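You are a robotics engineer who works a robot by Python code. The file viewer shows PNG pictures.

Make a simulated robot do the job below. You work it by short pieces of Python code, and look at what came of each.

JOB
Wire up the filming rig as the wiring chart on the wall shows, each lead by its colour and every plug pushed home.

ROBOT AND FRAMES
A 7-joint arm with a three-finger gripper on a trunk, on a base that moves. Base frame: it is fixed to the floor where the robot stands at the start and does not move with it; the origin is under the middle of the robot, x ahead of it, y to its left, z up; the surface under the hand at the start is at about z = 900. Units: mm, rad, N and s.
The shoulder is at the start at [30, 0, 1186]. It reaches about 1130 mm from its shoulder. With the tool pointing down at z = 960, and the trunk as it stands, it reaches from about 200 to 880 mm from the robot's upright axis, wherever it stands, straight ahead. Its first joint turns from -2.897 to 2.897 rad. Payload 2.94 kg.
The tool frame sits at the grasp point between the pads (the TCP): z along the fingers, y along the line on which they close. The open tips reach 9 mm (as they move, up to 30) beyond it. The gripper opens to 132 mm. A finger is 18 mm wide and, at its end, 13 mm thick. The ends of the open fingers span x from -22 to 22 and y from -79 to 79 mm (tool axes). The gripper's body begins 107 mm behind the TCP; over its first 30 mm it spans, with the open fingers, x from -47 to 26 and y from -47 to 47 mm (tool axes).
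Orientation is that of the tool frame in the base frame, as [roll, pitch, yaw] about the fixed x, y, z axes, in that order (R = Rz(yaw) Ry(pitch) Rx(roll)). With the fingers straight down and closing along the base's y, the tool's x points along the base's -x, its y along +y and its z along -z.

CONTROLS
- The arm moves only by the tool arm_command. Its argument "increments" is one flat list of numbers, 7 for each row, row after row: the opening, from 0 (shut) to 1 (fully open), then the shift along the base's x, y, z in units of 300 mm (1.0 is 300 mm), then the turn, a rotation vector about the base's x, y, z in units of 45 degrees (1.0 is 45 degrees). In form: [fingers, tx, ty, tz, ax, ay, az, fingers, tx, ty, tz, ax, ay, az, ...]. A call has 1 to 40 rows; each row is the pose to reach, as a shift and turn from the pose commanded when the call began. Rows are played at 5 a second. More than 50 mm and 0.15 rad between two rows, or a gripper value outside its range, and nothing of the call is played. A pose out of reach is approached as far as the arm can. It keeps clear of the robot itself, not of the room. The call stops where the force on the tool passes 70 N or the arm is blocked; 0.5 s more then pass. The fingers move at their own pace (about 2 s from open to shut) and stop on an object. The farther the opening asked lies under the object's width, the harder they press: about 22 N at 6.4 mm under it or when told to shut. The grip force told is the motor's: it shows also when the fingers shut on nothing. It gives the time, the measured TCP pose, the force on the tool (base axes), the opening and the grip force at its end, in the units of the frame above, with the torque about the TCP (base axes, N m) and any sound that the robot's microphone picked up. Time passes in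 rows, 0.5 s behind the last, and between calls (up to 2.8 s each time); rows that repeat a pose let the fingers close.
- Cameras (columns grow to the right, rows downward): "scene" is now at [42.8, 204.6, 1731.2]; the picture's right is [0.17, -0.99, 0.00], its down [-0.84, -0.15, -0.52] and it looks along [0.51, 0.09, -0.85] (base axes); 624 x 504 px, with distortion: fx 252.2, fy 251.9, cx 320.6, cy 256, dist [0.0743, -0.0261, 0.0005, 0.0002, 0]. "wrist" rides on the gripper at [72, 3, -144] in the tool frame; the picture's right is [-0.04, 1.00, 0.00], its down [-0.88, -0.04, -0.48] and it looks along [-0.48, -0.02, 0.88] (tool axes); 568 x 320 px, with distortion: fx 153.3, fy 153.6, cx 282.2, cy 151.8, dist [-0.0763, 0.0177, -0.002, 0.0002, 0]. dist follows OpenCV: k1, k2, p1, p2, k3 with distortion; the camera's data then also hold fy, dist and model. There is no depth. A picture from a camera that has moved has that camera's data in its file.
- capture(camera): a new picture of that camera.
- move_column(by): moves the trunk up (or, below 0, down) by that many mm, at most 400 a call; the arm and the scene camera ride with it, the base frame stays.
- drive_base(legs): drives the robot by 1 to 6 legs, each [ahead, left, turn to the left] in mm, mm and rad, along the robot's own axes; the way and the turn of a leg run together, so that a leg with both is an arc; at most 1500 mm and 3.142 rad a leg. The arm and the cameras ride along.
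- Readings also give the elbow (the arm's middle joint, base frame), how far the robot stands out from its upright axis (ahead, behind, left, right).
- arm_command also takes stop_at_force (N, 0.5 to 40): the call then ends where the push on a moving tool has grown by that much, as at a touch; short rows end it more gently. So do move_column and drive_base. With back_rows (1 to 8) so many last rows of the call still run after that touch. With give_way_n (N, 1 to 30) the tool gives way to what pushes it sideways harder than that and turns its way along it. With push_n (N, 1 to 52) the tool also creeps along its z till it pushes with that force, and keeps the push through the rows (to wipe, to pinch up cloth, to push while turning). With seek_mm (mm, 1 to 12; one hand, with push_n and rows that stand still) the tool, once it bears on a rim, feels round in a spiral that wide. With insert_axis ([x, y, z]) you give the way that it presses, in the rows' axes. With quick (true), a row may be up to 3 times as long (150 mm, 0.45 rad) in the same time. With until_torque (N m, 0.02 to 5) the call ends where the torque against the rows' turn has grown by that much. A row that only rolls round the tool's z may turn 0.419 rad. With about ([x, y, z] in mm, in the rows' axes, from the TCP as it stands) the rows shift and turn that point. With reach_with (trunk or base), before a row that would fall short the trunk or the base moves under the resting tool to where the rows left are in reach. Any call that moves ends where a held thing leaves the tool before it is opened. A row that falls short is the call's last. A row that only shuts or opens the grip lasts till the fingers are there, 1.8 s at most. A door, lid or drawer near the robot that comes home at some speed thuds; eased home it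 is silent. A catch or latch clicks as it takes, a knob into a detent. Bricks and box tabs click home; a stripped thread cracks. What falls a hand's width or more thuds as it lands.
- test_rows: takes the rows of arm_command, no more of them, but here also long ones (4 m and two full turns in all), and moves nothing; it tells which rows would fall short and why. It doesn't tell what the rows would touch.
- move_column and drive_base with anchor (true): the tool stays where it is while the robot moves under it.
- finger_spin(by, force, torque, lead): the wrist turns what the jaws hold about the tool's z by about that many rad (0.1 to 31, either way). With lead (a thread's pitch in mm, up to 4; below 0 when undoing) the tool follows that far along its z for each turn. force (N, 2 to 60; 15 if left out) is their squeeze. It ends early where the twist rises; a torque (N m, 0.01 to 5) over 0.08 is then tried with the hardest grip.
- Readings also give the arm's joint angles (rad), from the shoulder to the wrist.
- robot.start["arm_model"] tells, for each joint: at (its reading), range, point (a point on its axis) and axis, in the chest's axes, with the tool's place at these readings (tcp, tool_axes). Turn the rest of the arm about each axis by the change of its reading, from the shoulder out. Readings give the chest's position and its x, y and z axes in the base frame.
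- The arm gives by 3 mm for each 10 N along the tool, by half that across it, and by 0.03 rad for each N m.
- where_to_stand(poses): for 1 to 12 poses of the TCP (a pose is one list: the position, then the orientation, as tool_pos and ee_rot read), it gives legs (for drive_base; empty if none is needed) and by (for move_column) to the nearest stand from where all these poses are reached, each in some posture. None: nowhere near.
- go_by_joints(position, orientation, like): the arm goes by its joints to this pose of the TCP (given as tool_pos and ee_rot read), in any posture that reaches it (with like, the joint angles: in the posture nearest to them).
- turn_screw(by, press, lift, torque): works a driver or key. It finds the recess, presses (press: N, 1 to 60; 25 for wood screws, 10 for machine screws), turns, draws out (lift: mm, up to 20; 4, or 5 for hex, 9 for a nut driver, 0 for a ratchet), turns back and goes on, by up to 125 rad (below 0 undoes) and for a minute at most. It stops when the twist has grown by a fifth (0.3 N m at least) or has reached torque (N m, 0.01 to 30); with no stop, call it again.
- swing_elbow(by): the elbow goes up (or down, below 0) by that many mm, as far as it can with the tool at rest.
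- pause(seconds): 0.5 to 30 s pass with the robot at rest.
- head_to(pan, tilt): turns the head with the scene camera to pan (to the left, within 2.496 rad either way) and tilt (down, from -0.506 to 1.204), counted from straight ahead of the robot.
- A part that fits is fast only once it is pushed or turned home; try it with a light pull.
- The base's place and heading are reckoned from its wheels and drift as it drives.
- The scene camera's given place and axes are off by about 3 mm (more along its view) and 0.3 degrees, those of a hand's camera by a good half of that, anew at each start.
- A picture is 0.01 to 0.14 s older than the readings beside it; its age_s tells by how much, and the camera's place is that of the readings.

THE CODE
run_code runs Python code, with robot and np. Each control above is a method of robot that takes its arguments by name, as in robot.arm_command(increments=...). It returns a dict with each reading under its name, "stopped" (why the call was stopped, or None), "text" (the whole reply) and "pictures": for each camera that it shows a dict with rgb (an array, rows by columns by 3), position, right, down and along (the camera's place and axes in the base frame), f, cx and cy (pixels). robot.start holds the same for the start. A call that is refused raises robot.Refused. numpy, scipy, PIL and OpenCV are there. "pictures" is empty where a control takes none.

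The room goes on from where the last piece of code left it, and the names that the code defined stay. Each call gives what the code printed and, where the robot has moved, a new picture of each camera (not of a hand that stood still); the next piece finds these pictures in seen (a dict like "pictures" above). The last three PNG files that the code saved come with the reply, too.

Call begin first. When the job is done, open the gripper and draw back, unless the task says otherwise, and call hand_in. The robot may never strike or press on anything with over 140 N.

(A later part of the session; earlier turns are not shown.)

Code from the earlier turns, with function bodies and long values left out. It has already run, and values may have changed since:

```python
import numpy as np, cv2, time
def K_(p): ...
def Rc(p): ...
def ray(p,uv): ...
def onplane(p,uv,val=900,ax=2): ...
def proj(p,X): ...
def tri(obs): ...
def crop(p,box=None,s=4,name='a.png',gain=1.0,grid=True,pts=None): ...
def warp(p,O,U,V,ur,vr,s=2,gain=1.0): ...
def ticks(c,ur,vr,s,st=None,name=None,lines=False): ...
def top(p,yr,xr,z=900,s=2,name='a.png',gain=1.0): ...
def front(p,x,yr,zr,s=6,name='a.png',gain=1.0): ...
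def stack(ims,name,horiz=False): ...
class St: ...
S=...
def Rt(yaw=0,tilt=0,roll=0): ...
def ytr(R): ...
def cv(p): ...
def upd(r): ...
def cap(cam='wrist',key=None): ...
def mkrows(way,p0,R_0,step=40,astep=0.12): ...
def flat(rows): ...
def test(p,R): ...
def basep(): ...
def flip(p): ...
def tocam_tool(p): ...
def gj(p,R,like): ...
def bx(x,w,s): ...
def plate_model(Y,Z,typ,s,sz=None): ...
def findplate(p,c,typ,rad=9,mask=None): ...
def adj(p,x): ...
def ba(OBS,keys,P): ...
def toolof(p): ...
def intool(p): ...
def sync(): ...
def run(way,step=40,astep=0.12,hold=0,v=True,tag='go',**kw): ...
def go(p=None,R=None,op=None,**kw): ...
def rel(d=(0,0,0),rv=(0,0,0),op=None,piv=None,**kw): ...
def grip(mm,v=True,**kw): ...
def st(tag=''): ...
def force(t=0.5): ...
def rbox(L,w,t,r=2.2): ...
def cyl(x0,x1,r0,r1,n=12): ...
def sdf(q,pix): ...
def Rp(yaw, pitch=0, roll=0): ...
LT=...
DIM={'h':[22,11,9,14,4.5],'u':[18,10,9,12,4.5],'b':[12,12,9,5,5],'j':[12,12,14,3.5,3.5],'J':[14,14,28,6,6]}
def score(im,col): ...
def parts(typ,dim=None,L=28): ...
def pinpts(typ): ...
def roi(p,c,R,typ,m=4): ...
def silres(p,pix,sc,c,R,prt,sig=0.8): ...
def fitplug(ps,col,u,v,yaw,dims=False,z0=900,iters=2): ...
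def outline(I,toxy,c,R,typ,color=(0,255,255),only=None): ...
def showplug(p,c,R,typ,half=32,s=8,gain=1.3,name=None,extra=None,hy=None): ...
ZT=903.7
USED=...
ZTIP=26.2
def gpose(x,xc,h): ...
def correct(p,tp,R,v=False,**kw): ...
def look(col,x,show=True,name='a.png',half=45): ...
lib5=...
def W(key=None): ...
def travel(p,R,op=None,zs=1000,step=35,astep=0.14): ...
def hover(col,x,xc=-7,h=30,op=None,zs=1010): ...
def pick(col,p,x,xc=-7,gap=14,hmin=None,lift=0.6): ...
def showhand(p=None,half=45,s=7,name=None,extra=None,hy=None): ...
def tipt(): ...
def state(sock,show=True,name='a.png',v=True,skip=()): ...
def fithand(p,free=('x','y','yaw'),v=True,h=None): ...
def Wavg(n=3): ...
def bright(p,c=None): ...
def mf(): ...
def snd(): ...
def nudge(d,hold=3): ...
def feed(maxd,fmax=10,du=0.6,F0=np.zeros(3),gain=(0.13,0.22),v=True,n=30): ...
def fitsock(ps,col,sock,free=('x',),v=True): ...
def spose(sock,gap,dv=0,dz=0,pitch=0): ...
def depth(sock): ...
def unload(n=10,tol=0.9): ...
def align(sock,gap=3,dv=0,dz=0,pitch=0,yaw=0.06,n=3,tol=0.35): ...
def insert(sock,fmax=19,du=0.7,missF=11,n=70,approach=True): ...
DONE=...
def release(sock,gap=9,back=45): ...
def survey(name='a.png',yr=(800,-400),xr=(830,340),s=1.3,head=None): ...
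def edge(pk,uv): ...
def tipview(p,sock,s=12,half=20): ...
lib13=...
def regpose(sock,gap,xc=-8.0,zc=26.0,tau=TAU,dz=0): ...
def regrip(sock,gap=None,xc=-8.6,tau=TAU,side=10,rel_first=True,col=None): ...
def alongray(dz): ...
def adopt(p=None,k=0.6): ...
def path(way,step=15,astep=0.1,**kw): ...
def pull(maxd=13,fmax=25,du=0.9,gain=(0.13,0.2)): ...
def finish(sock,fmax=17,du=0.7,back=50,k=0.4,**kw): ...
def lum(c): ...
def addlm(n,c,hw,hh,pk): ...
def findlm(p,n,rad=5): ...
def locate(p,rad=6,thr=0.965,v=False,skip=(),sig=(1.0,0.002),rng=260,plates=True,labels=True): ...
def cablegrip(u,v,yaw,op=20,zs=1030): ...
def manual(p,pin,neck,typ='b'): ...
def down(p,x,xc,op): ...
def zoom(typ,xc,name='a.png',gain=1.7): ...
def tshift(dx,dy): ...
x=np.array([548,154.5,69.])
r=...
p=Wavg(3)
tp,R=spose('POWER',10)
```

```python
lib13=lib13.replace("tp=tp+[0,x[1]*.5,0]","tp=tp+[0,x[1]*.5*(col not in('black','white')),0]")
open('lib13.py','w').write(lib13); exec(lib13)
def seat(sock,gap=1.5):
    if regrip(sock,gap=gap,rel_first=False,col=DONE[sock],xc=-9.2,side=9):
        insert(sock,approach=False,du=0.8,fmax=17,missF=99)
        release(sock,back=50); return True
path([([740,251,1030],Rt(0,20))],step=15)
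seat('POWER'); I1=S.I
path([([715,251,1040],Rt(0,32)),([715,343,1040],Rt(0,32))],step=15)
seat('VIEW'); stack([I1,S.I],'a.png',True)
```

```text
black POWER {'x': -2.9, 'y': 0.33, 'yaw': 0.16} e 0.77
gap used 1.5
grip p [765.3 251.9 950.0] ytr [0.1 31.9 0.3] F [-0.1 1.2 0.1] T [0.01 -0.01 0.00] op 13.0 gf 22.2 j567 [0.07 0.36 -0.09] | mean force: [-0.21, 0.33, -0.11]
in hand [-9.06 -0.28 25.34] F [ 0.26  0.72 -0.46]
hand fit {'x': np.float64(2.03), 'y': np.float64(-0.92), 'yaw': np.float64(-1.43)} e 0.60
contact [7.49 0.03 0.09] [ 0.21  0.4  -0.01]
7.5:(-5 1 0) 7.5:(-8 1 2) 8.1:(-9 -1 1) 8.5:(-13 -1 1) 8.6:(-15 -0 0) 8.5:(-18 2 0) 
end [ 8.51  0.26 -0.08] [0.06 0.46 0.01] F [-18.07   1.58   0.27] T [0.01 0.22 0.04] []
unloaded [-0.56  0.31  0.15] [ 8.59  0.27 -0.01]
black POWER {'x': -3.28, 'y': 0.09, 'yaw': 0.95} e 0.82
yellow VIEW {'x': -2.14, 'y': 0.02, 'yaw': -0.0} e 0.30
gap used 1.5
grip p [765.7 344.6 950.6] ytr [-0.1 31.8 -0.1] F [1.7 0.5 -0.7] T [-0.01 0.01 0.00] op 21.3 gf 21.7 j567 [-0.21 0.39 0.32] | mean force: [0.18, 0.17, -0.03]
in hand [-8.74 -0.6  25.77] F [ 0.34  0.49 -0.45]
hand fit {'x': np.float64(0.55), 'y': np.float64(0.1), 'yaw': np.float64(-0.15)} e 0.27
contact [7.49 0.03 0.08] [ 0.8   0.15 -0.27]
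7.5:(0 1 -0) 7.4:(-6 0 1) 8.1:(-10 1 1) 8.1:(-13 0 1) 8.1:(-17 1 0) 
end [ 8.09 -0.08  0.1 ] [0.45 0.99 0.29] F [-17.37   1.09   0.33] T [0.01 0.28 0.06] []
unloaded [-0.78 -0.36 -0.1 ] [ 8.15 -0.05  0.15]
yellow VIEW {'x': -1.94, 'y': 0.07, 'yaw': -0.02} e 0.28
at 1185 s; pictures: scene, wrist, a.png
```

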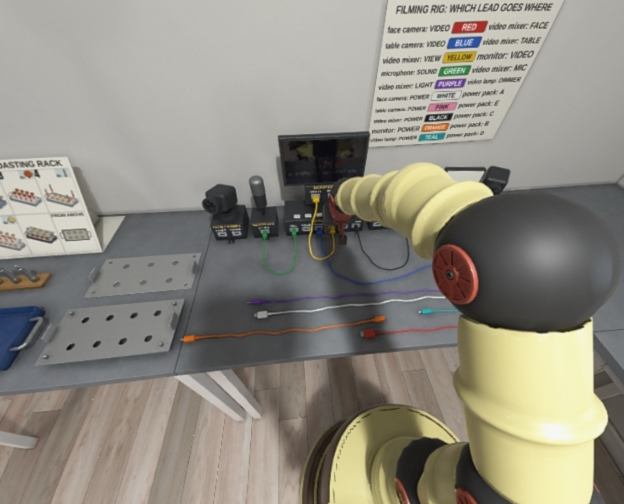

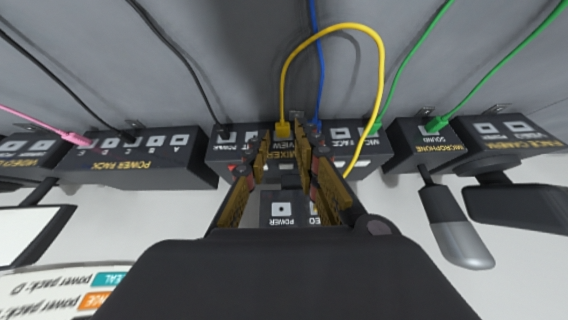

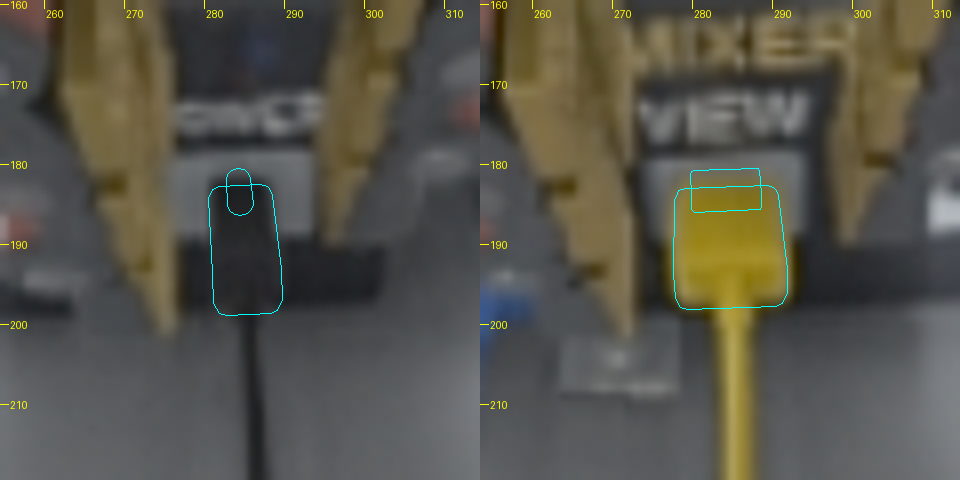

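```python
path([([680,330,1060],Rt(0,25)),([560,420,1080],Rt(30,0))],step=25,astep=0.13)
p,x=hover('purple',np.array([525.3,603.5,89.]),xc=-10.4,zs=1060)
ok=pick('purple',p,x,xc=-10.4,gap=12)
```

```text
plug [525.75 604.84  88.96] e 0.19 in tool [-14.64   0.49  52.69] dyaw -0.2
plug [526.81 604.88  88.76] e 0.18 in tool [-9.56 -0.88 32.05] dyaw -0.3
touch at h 0.5
plug [525.44 605.6   89.95] e 0.25 in tool [-10.87  -0.41  21.13] dyaw 1.3
plug [524.32 605.54  89.6 ] e 0.24 in tool [-10.36  -0.39  22.1 ] dyaw 1.1
grip p [525.4 596.1 929.8] ytr [88.7 -0.1 0.2] F [-0.4 -0.3 -0.3] T [-0.01 0.00 0.02] op 12.0 gf 22.2 j567 [0.00 0.96 -0.90] | mean force: [0.06, -0.04, 0.23]
in hand [-10.82  -0.3   23.05]
hand fit {'x': np.float64(-0.03), 'y': np.float64(0.1), 'yaw': np.float64(-1.05)} e 0.19
at 1196 s; pictures: scene, wrist, a.png
```

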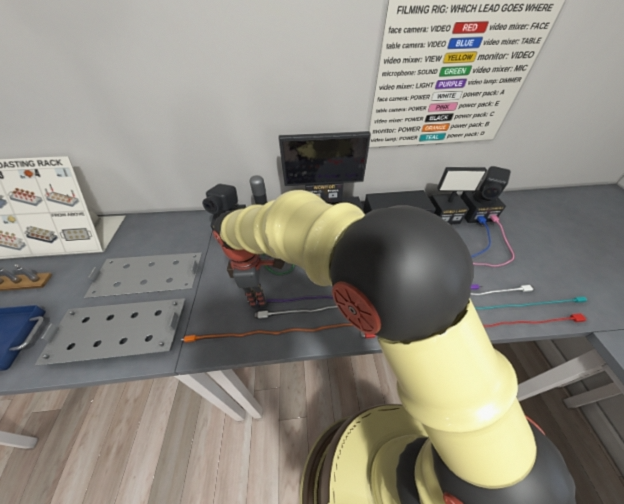

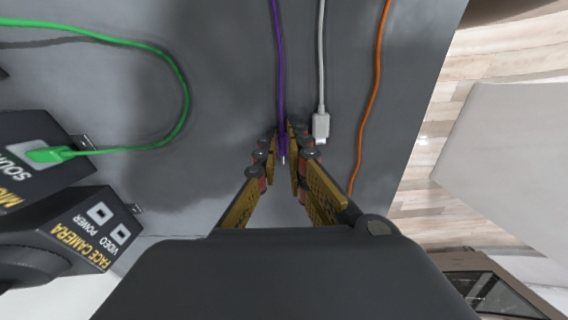

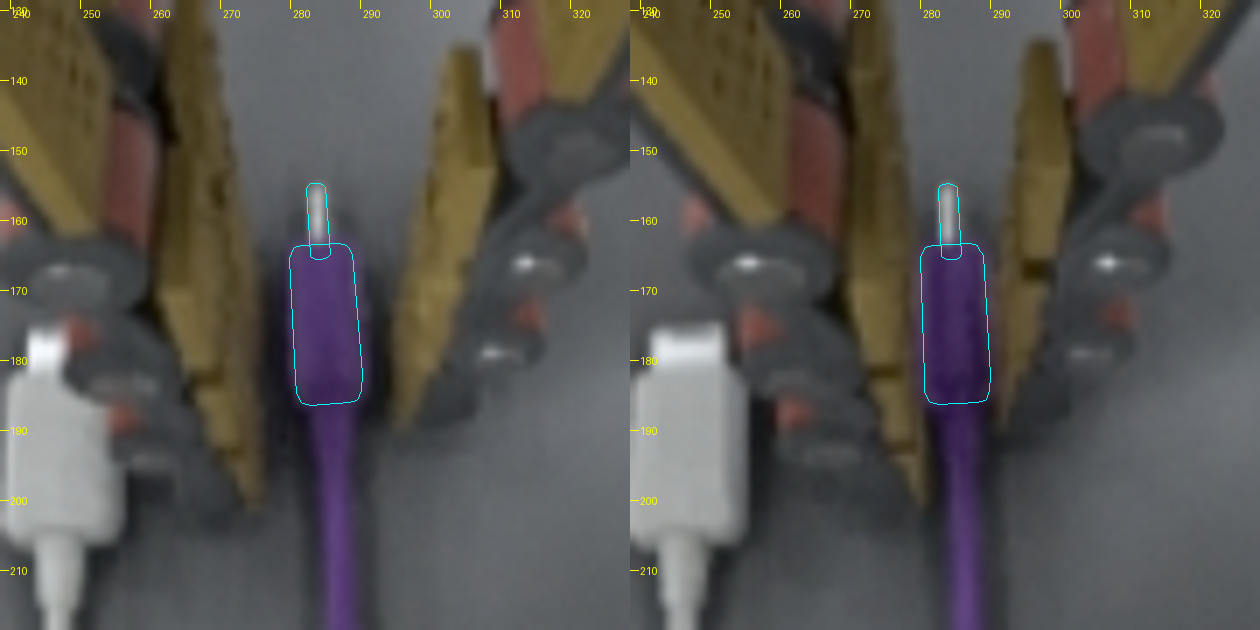

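```python
alongray(-0.5)
tp,R=spose('LIGHT',10)
if path([(S.cp+[3,-5,50],S.cR),([560,430,1080],Rt(55)),([620,290,1060],Rt(15)),([720,295,1000],Rt(0)),(tp+[-10,0,10],R),(tp,R)],step=16):
    finish('LIGHT',k=0.4)
```

```text
adopt [-0.13 -0.28]
aligned [-2.6  -0.24  0.26] [ 0.14  0.07 -0.  ]
tip-socket [-2.6  -0.24  0.25] yaw/pitch/roll [ 0.14  0.07 -0.  ]
hand fit {'x': np.float64(0.06), 'y': np.float64(-0.18), 'yaw': np.float64(-0.28)} e 0.28
contact [2.48 0.14 0.03] [ 0.06 -0.74 -1.05]
go p [776.2 297.7 954.8] ytr [0.4 -0.3 0.0] F [-7.3 2.1 -0.4] T [0.02 0.22 0.02] op 12.0 gf 21.9 j567 [0.00 1.19 0.03] | mean force: [-8.16, -1.4, 0.54] ; heard: snap
2.8:(-2 -0 0) 3.9:(-4 0 1) 5.3:(-3 0 0) 6.4:(-3 0 1) 7.4:(-6 -1 1) 8.0:(-8 -1 -1) 8.9:(-10 0 0) 9.2:(-11 1 0) 9.3:(-12 0 1) 12.0:(-8 1 1)SND 12.0:(-9 0 0) 13.1:(-9 1 1) 13.2:(-9 -1 1) 13.3:(-12 0 2) 13.4:(-12 1 1) 13.4:(-15 1 1) 13.4:(-18 -1 0) 
end [13.44 -0.02 -0.24] [ 0.11 -0.96  0.01] F [-17.87  -0.7    0.03] T [-0.02  0.3  -0.03] ['heard: snap']
unloaded [-0.25 -0.14 -0.82] [13.36  0.17  0.12]
purple LIGHT {'x': -1.52, 'y': 0.71, 'yaw': 0.34} e 0.18
at 1242 s; pictures: scene, wrist, b.png
```

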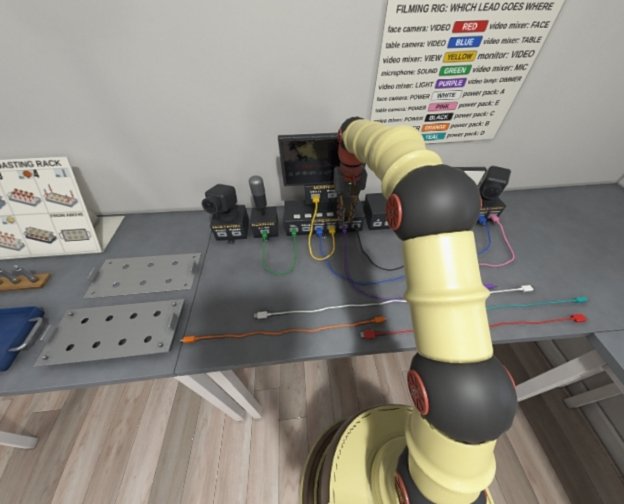

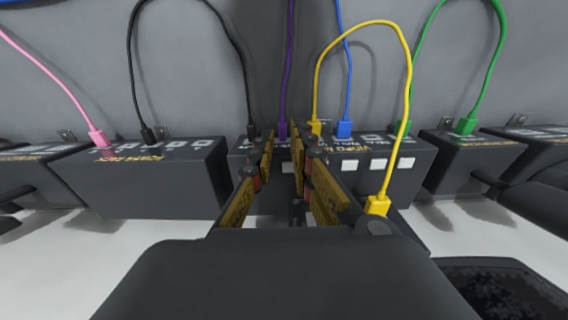

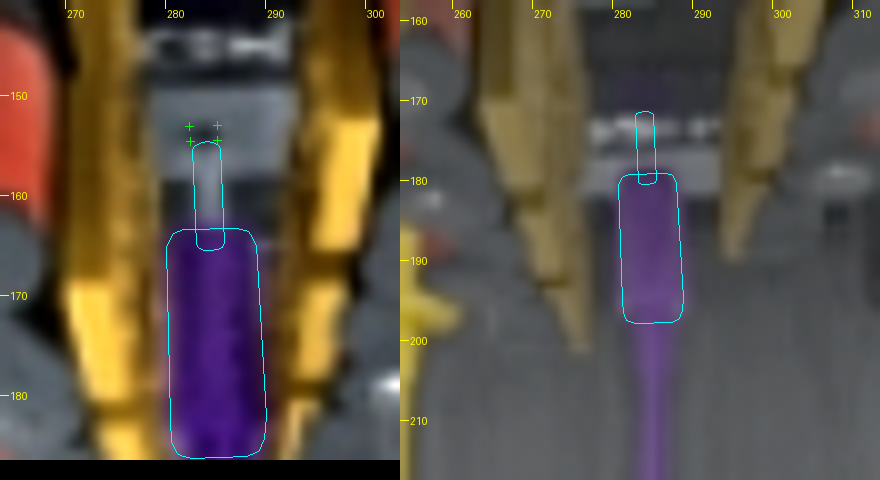

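```python
path([([740,290,1060],Rt(0)),([560,-50,1040],Rt(0))],step=30); grip(132,v=False)
p=Wavg(2); top(p,(200,-400),(680,370),ZT+5,2.5,'a.png',gain=1.3)
```

```text
at 1249 s; pictures: scene, wrist, a.png
```

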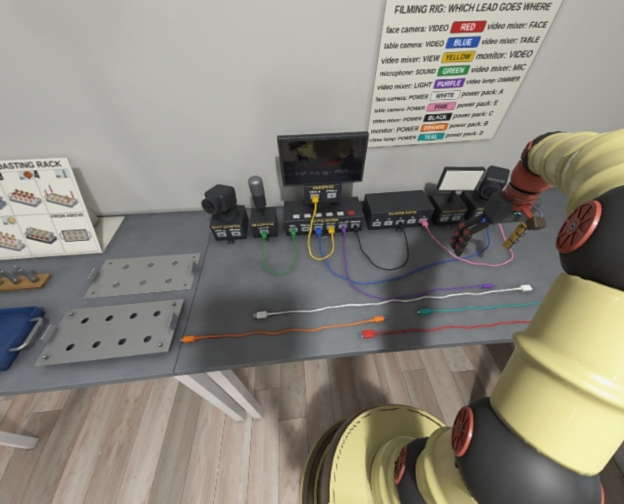

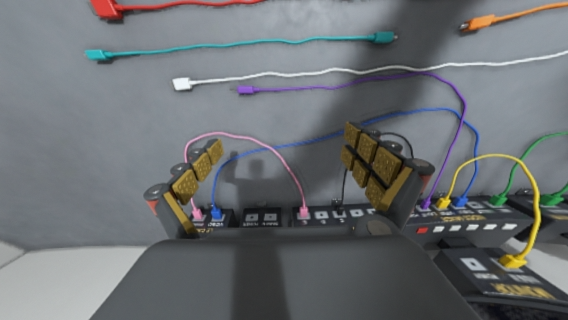

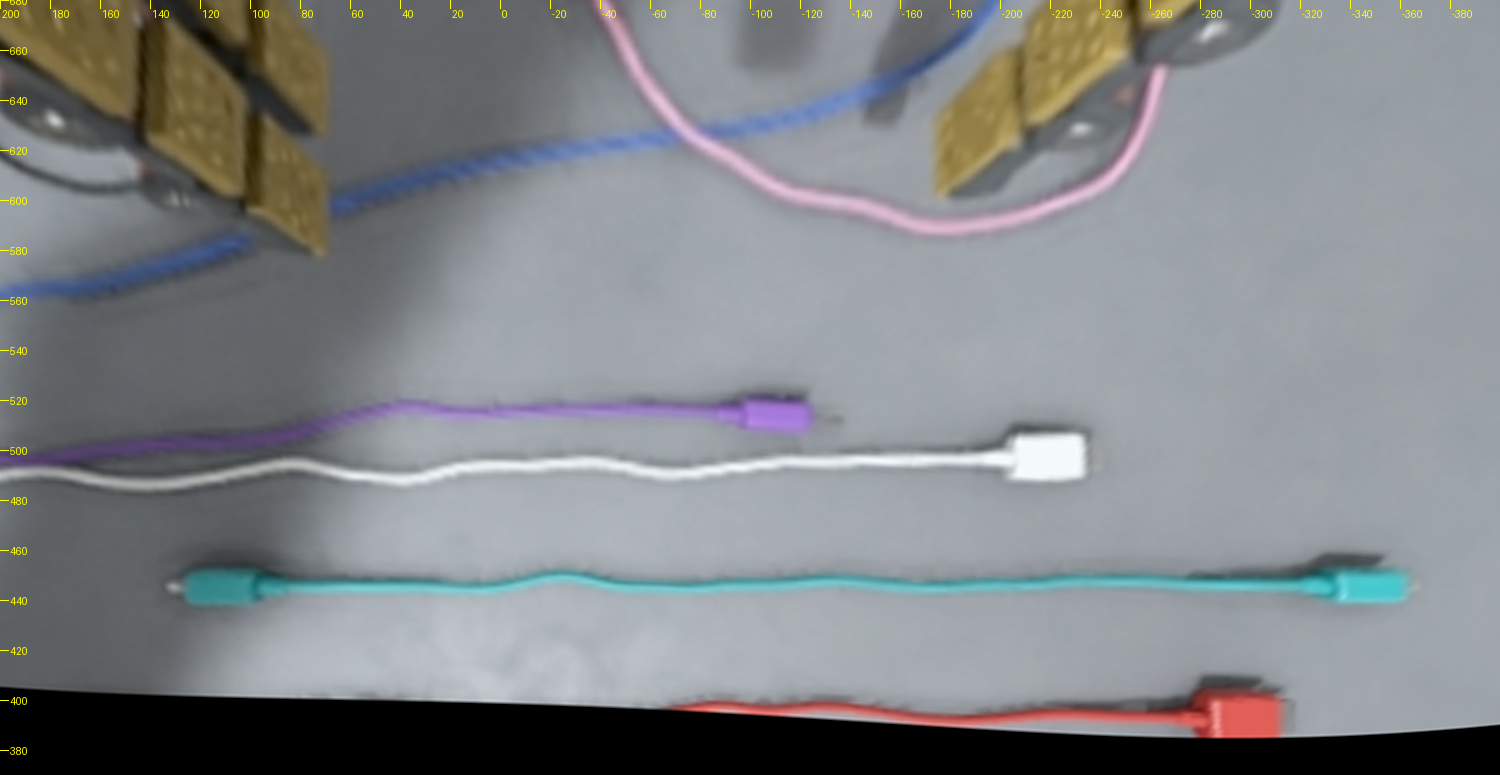

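```python
def shiftplug(col,x,d,h=5.5,gap=8,yaw=None):
    p,x=hover(col,x,xc=-4,zs=1000,h=22,op=DIM[LT[col]][0]+18)
    tp,R=gpose(x,-4,14); correct(p,tp,R,op=DIM[LT[col]][0]+gap,step=6,hold=1)
    p,x=look(col,x,show=False); tp,R=gpose(x,-4,h); correct(p,tp,R,step=1.2,stop_at_force=2.5)
    grip(0,hold=2); R2=S.cR if yaw is None else Rt(yaw); p0=S.cp.copy()
    path([(p0+[0,0,18],S.cR),(p0+[d[0],d[1],18],R2),(p0+[d[0],d[1],0.5],R2)],step=8)
    grip(DIM[LT[col]][0]+16,v=False); rel([0,0,22],step=10,v=False)
    c=S.cp+S.cR@[-4,0,0]; return look(col,np.array([c[0],c[1],ytr(S.cR)[0]]))
x,e=fitplug(p,'purple',514,-111,-91,iters=3); print(x,e)
p,x=shiftplug('purple',x,(38,8),h=5,yaw=-80)
ok=pick('purple',p,x,xc=-10.4,gap=12)
```

```text
[ 514.08 -109.55  -93.6 ] 0.20447132300657805
plug [ 513.73 -108.78  -93.59] e 0.18 in tool [-7.34 -1.97 43.64] dyaw -0.1
plug [ 513.42 -107.09  -93.2 ] e 0.30 in tool [-2.65 -0.19 33.31] dyaw 0.2
grip p [513.3 -104.2 936.2] ytr [-93.5 -0.0 -0.1] F [-0.3 0.1 1.5] T [0.01 0.01 0.00] op 11.9 gf 21.7 j567 [0.00 0.99 0.92] | mean force: [-0.21, -0.02, 0.21]
plug [553.46 -99.62 -79.98] e 0.22 in tool [-5.34 -0.35 48.93] dyaw 0.1
plug [ 551.54 -100.6   -80.01] e 0.26 in tool [-10.15   0.59  34.84] dyaw 0.1
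touch at h -0.4
plug [551.69 -98.92 -80.07] e 0.27 in tool [-9.16 -1.3  20.27] dyaw -0.1
plug [551.85 -97.87 -79.29] e 0.30 in tool [-9.54  0.81 20.03] dyaw 0.5
plug [551.92 -99.47 -80.1 ] e 0.26 in tool [-9.61 -0.98 20.77] dyaw -0.3
grip p [550.8 -90.3 928.7] ytr [-79.7 -0.2 -0.1] F [-0.8 -0.1 0.2] T [0.00 0.00 -0.01] op 11.9 gf 22.2 j567 [0.00 1.00 0.73] | mean force: [0.0, 0.05, 0.07]
in hand [-10.23  -0.3   22.05]
hand fit {'x': np.float64(1.17), 'y': np.float64(-0.41), 'yaw': np.float64(-0.73)} e 0.34
at 1269 s; pictures: scene, wrist, a.png
```

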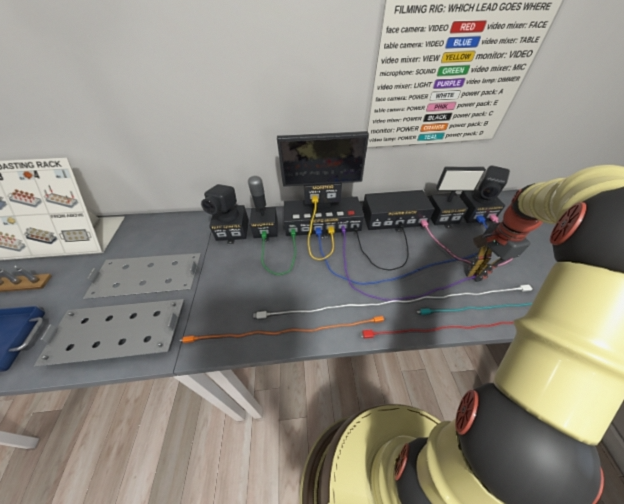

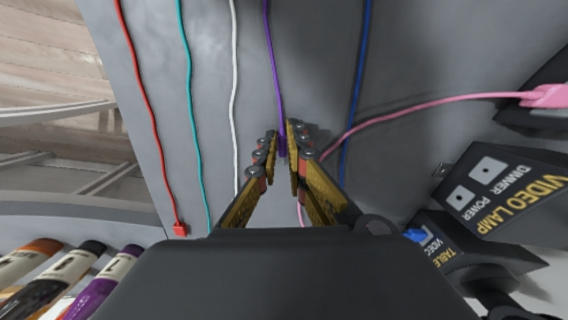

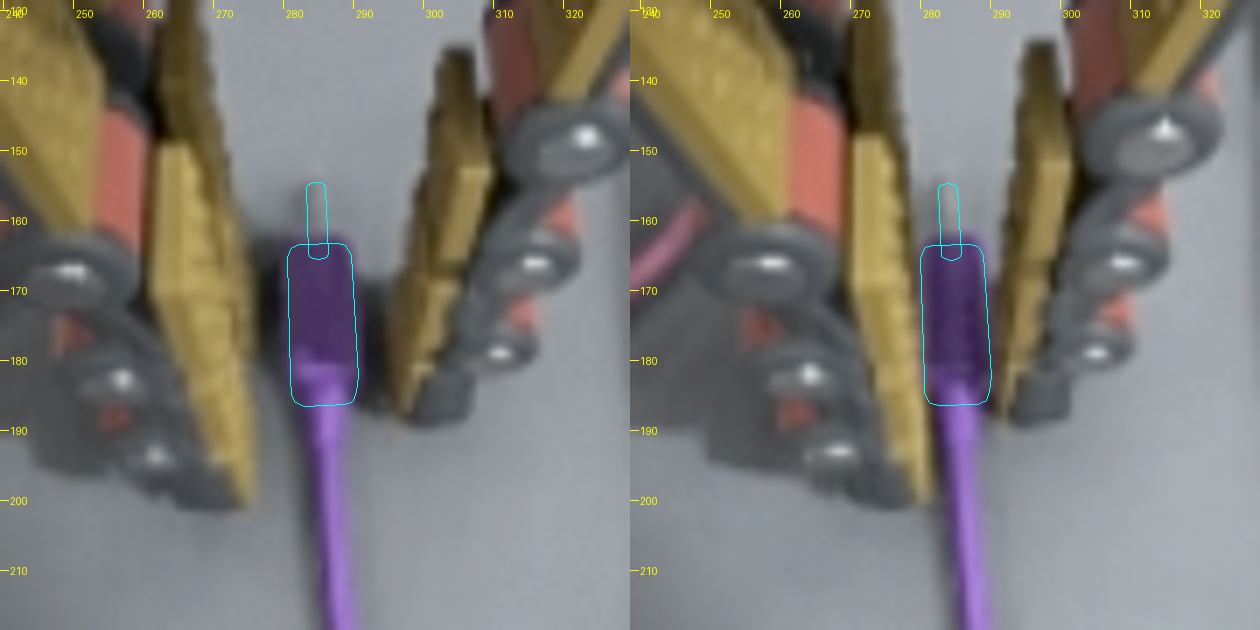

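```python
S.h['c'][0]-=1.1
tp,R=spose('dim',10)
if path([(S.cp+[3,0,45],S.cR),([640,-95,1020],Rt(-35)),([725,-88,995],Rt(0)),(tp+[-10,0,10],R),(tp,R)],step=14):
    finish('dim',k=0.4)
```

```text
adopt [-0.22 -0.87]
aligned [-2.75  0.05 -0.18] [ 0.17 -0.3  -0.1 ]
tip-socket [-2.75  0.05 -0.18] yaw/pitch/roll [ 0.17 -0.3  -0.1 ]
hand fit {'x': np.float64(0.28), 'y': np.float64(-0.33), 'yaw': np.float64(-1.19)} e 0.33
contact [ 2.07 -0.05 -0.04] [-0.   -1.84  0.3 ]
go p [776.1 -86.4 954.9] ytr [1.0 -0.9 0.0] F [-8.9 -0.1 -0.3] T [-0.02 0.25 -0.01] op 11.9 gf 22.1 j567 [-0.01 1.36 -0.49] | mean force: [-8.03, -3.0, -0.2] ; heard: snap
2.5:(-2 -2 1) 3.1:(-3 -1 -0) 5.3:(-3 -0 -0) 6.2:(-3 -0 -1) 6.9:(-6 1 1) 7.6:(-7 -1 1) 8.2:(-9 1 1) 8.2:(-10 1 1) 8.4:(-10 -1 -1) 8.9:(-12 -1 2) 11.3:(-9 -0 -0)SND 12.0:(-9 -1 -0) 12.7:(-9 -0 -0) 12.9:(-11 1 -1) 12.9:(-14 2 -0) 12.9:(-17 2 1) 
end [12.92 -0.02 -0.18] [ 0.27 -1.16  0.12] F [-17.01   2.09   1.16] T [0.02 0.33 0.07] ['heard: snap']
unloaded [ 0.59 -1.09 -0.43] [12.94  0.07  0.02]
purple dim {'x': -1.81, 'y': -0.35, 'yaw': -0.78} e 0.18
at 1313 s; pictures: scene, wrist, b.png
```

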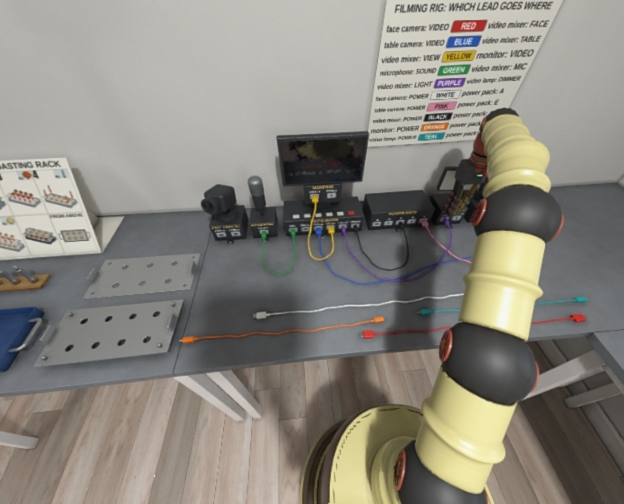

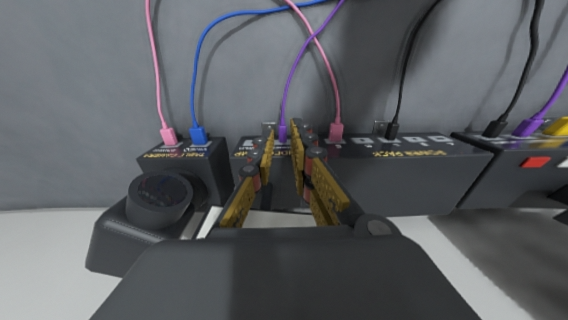

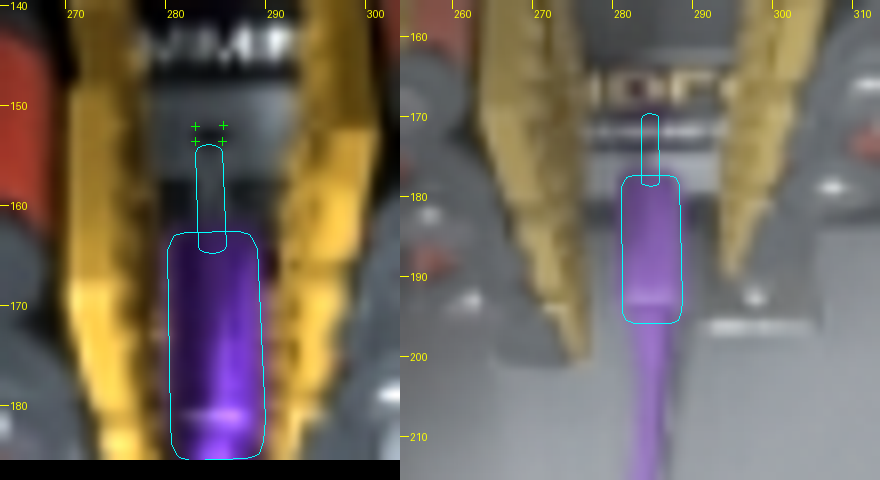

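```python
path([([730,-80,1060],Rt(0)),([560,250,1100],Rt(30))],step=30,astep=0.13)
p,x=hover('white',np.array([481,583,90.]),xc=-10.2,zs=1080)
```

```text
plug [479.69 585.48  91.7 ] e 0.35 in tool [-12.61   0.46  53.14] dyaw 1.8
at 1321 s; pictures: scene, wrist, a.png
```

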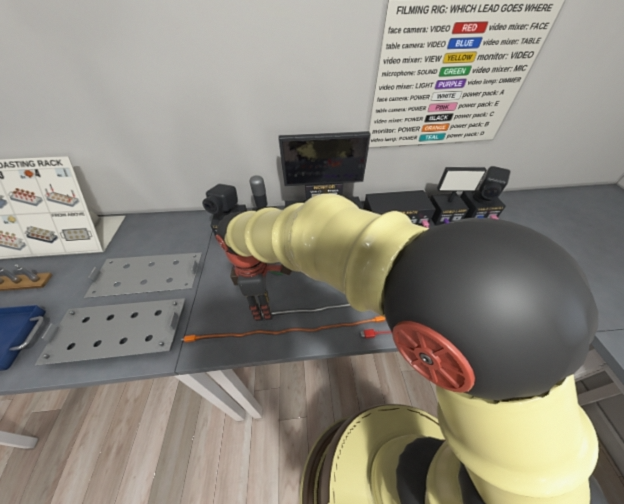

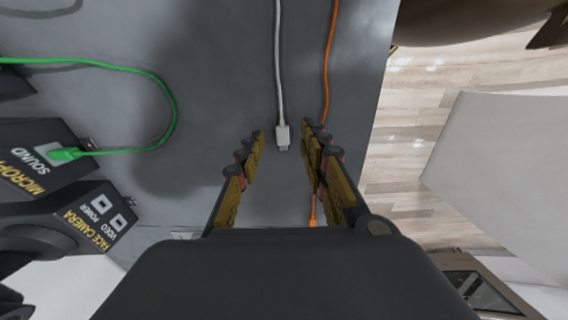

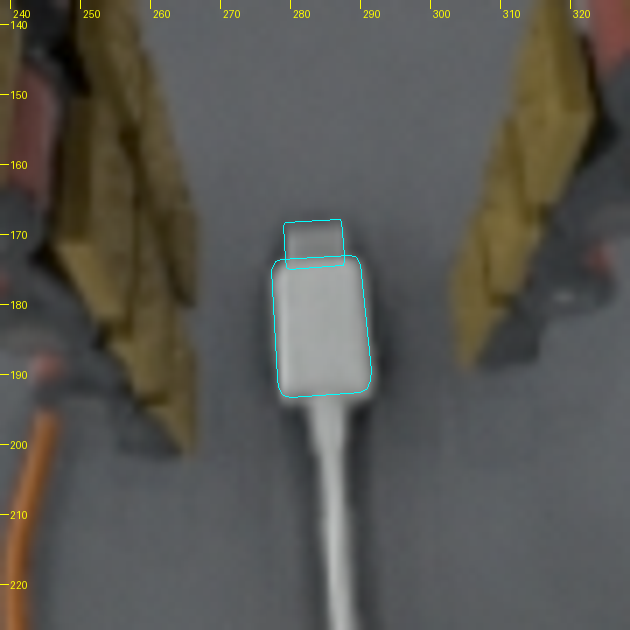

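```python
lib5=lib5.replace("    if p.get('op') is not None and len(pix):","    if getattr(S,'maskpin',False) and len(pix): pix=pix[sdf(proj(p,c+pinpts(typ)@R.T),pix)>1.8]\n    if p.get('op') is not None and len(pix):")
open('lib5.py','w').write(lib5); exec(lib5)
S.maskpin=True
p,x=look('white',x,show=False)
if pick('white',p,x,xc=-10.2,gap=12):
    tp,R=spose('A',10)
    if path([(S.cp+[3,-5,50],S.cR),([540,400,1090],Rt(55)),([610,200,1090],Rt(15)),([720,170,1010],Rt(0)),(tp+[-10,0,10],R),(tp,R)],step=16):
        align('A',3); p=state('A',show=False); fithand(p); tipview(p,'A').save('b.png')
```

```text
plug [479.69 584.91  91.69] e 0.20 in tool [-12.04   0.45  53.13] dyaw 1.8
plug [480.33 585.19  91.34] e 0.24 in tool [-8.94  0.22 32.56] dyaw -0.5
touch at h 0.3
plug [480.81 585.73  91.02] e 0.26 in tool [-11.26   0.44  21.57] dyaw -0.2
plug [479.6  585.87  91.08] e 0.25 in tool [-9.58 -0.51 21.81] dyaw -0.2
grip p [479.4 576.7 930.5] ytr [91.2 0.5 0.1] F [0.4 -0.8 2.4] T [0.06 -0.02 0.00] op 18.1 gf 22.0 j567 [0.01 0.92 -0.93] | mean force: [-0.22, 0.13, 0.98]
in hand [-10.13  -0.3   22.96]
hand fit {'x': np.float64(0.46), 'y': np.float64(0.12), 'yaw': np.float64(-0.64)} e 0.46
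aligned [-3.22 -0.35 -0.28] [-0.12  0.04 -0.32]
loc Dd monP l_TABLE l_VIEW l_LIGHT l_C l_Dd l_E shift [ 0.3 -0.6 -0.3] [-0.12 -0.01  0.06] chi 0.85
tip-socket [-3.22 -0.35 -0.27] yaw/pitch/roll [-0.12  0.04 -0.33]
hand fit {'x': np.float64(-2.1), 'y': np.float64(0.1), 'yaw': np.float64(1.06)} e 0.64
at 1343 s; pictures: scene, wrist, a.png, b.png
```

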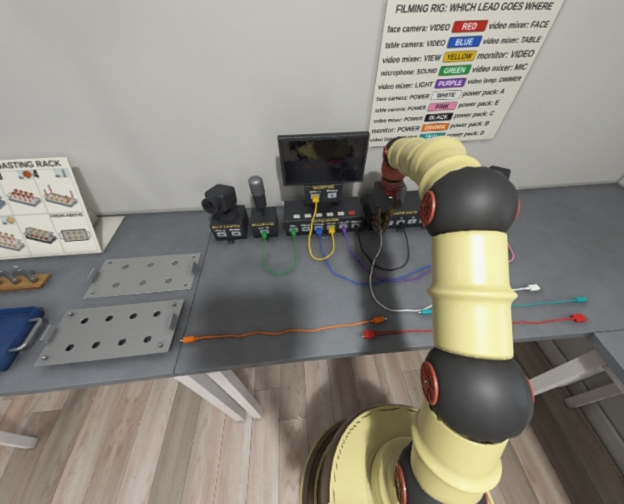

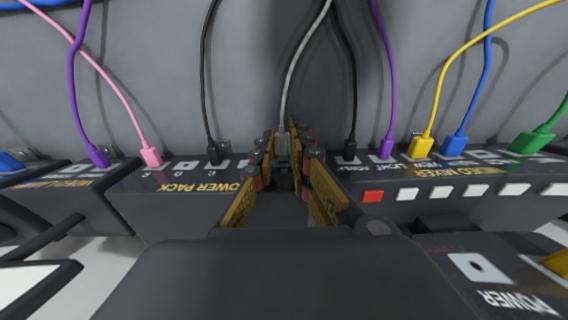

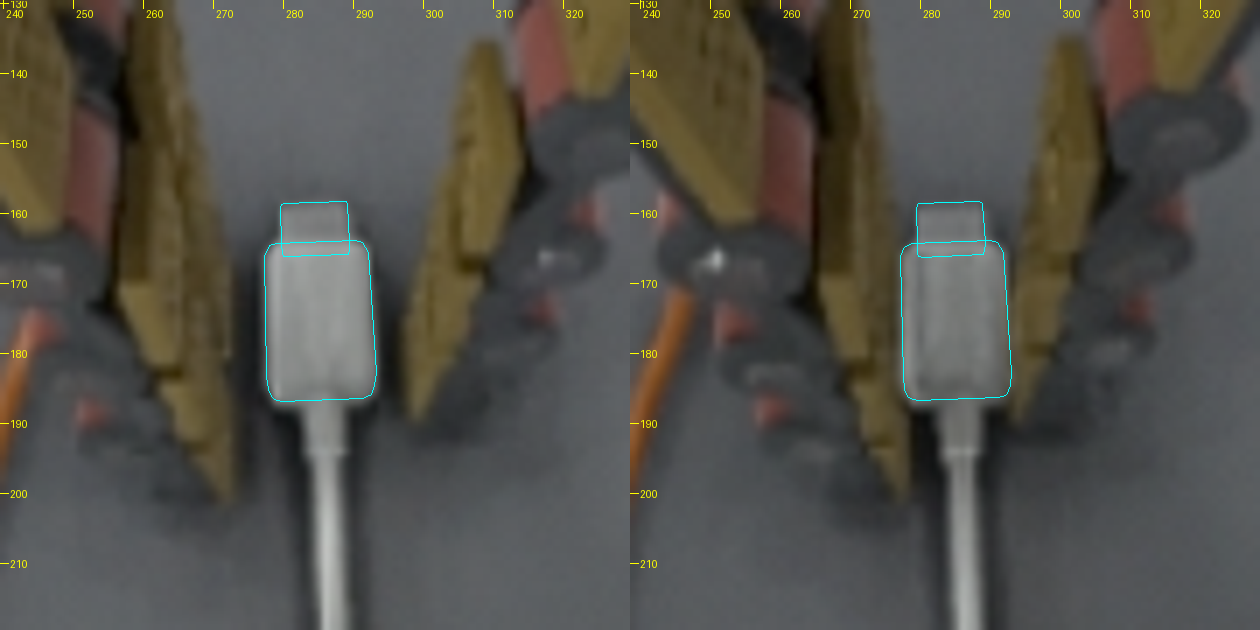

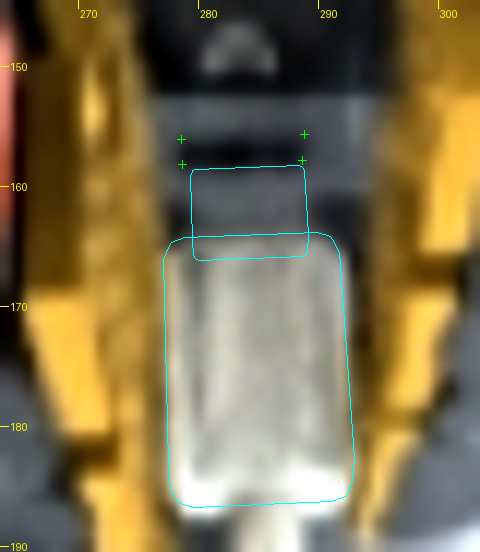

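```python
tip=insert('A',fmax=15,missF=9)
if S.heard and regrip('A',gap=1.0,xc=-8.4):
    S.I.save('a.png'); pull(); USED.discard('A')
    p=state('A',name='b.png')
```

```text
contact [-0.7   0.07 -0.69] [ 0.29  0.23 -0.45]
go p [777.9 171.2 957.0] ytr [-0.1 -0.2 -0.3] F [-8.8 0.5 -0.6] T [0.02 0.22 -0.01] op 18.1 gf 21.6 j567 [-0.01 1.20 -0.13] | mean force: [-8.73, -2.7, 0.16] ; heard: snap
0.4:(-1 -1 1) 1.5:(-3 -0 -1) 2.9:(-6 0 1) 3.2:(-7 1 1) 4.0:(-9 -0 1) 4.2:(-10 -0 1) 4.8:(-12 -0 1) 7.5:(-9 0 0)SND 7.6:(-9 1 0) 8.5:(-9 0 -0) 8.6:(-10 0 0) 8.6:(-14 0 1) 8.7:(-15 1 -1) 8.7:(-17 1 2) 
end [ 8.73  0.25 -0.21] [ 0.05 -0.35 -0.32] F [-17.43   0.93   1.82] T [0.03 0.16 0.1 ] ['heard: snap']
white A {'x': -1.96, 'y': 0.18, 'yaw': 0.36} e 0.43
gap used 1.0
grip p [767.6 169.5 950.4] ytr [0.4 32.4 -0.6] F [0.4 0.4 -0.7] T [0.03 0.01 -0.04] op 18.2 gf 21.8 j567 [0.26 0.38 -0.40] | mean force: [0.18, 0.13, -0.07]
in hand [-8.41 -0.51 25.19] F [ 0.16 -0.09  0.52]
hand fit {'x': np.float64(0.91), 'y': np.float64(0.16), 'yaw': np.float64(0.62)} e 0.43
go p [759.6 169.8 949.4] ytr [0.5 32.3 -0.5] F [-2.0 -0.2 0.2] T [0.01 0.04 0.01] op 18.2 gf 22.2 j567 [0.26 0.37 -0.41] | mean force: [-0.23, 0.1, -0.04] ; heard: pop
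peak 9.0 end [ 0.22 -0.01 -0.02] ['heard: pop']
loc Dd t_mx l_TABLE l_VIEW l_LIGHT l_POWER l_C l_Dd l_E shift [ 0.5 -1.   0.4] [0.02 0.01 0.04] chi 0.45
tip-socket [-6.65  0.35 -0.29] yaw/pitch/roll [0.05 1.53 0.02]
at 1397 s; pictures: scene, wrist, a.png, b.png
```

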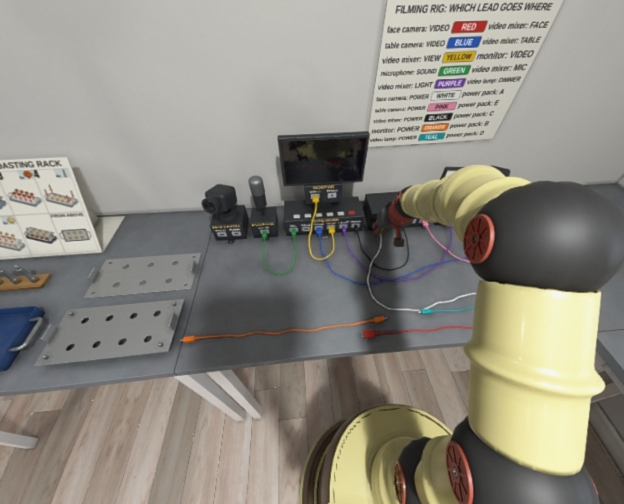

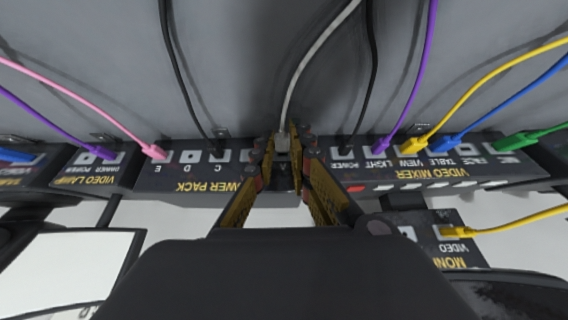

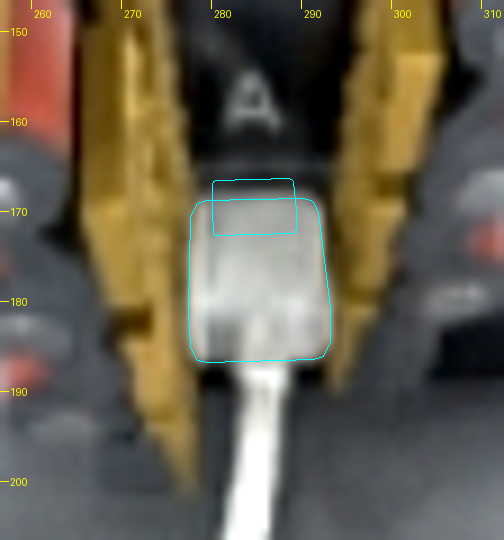

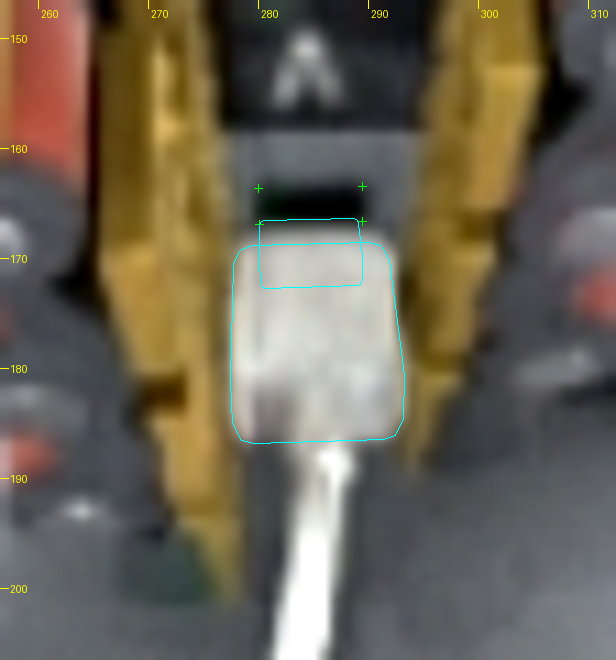

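```python
tp,R=spose('fcP',22,pitch=1.5); Rk=S.cR.copy()
if path([(S.cp+[-30,0,25],Rk),([640,230,1080],Rk),([625,580,1090],R),([670,686,1030],R),(tp+[-25,0,15],R)],step=18) and path([(tp,R)],step=5,stop_at_force=5):
    align('fcP',3,pitch=1.5)
p=state('fcP',name='a.png'); print(S.r['joint angles'])
```

```text
aligned [-2.91 -0.38  0.2 ] [-0.21  1.46 -0.25]
loc t_mi l_mic l_MIC shift [ 0.   0.2 -0. ] [-0.   -0.01 -0.  ] chi 0.12
tip-socket [-2.91 -0.38  0.2 ] yaw/pitch/roll [-0.21  1.46 -0.25]
[-0.677, 0.387, 0.485, 1.185, -0.557, 0.705, 1.031]
at 1413 s; pictures: scene, wrist, a.png
```

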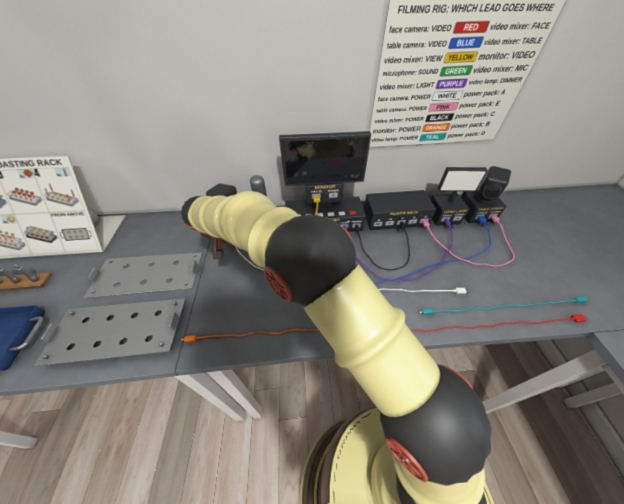

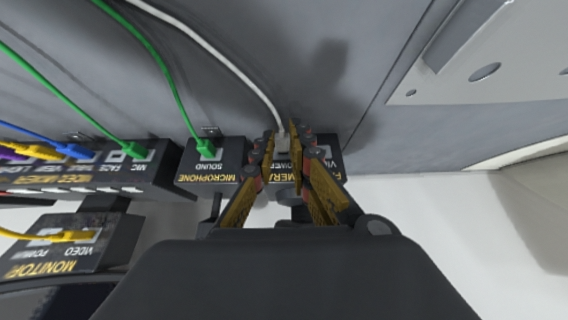

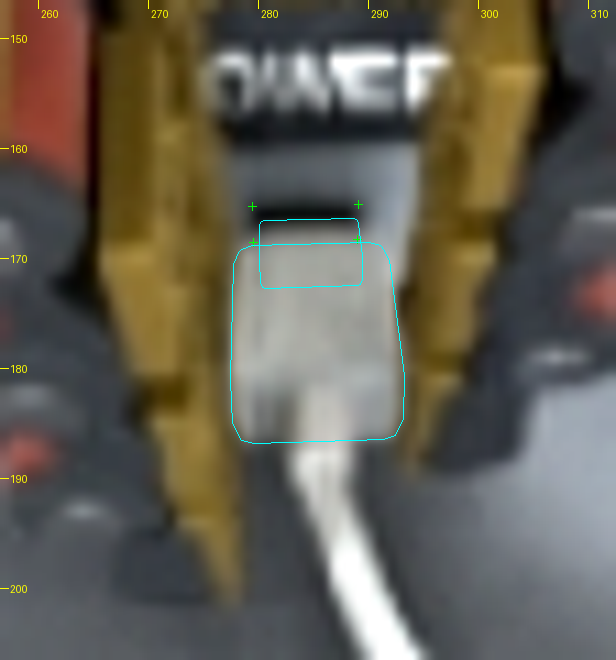

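```python
tip=insert('fcP',fmax=17,missF=9)
if S.heard:
    release('fcP',back=50); S.I.save('b.png')
    path([([660,660,1070],Rt(0,20)),([600,430,1090],Rt(0,0))],step=25); grip(132,v=False); pA=W('y1')
    path([([560,60,1090],Rt(0,0))],step=30)
    p=W('y2'); stack([top(pA,(800,60),(830,400),ZT+5,1.6,None,gain=1.2),top(p,(400,-340),(700,370),ZT+5,1.6,None,gain=1.2)],'a.png')
```

```text
contact [ 0.23  0.76 -0.2 ] [ 0.53 -1.1  -0.3 ]
go p [766.2 687.5 950.3] ytr [0.3 31.8 -0.9] F [-6.5 0.5 -0.8] T [0.00 0.14 0.02] op 18.2 gf 21.7 j567 [-0.53 0.72 0.99] | mean force: [-9.0, -2.23, -0.04] ; heard: snap
0.9:(-4 -0 1) 1.5:(-5 1 0) 2.4:(-7 -0 1) 2.7:(-9 -1 1) 2.9:(-9 -0 1) 4.1:(-11 1 0) 3.8:(-12 0 2) 3.6:(-12 0 1) 6.7:(-9 1 -0)SND 6.6:(-8 1 0) 6.7:(-9 -1 0) 7.8:(-9 -2 0) 8.1:(-11 0 0) 8.2:(-14 1 1) 7.9:(-17 1 0) 
end [7.89 0.33 0.23] [ 0.    0.37 -0.28] F [-17.41   0.67   0.25] T [0.02 0.31 0.08] ['heard: snap']
unloaded [-0.23 -1.03  0.05] [7.71 0.45 0.32]
white fcP {'x': -0.61, 'y': -2.98, 'yaw': -6.45} e 0.58
at 1456 s; pictures: scene, wrist, b.png, a.png
```

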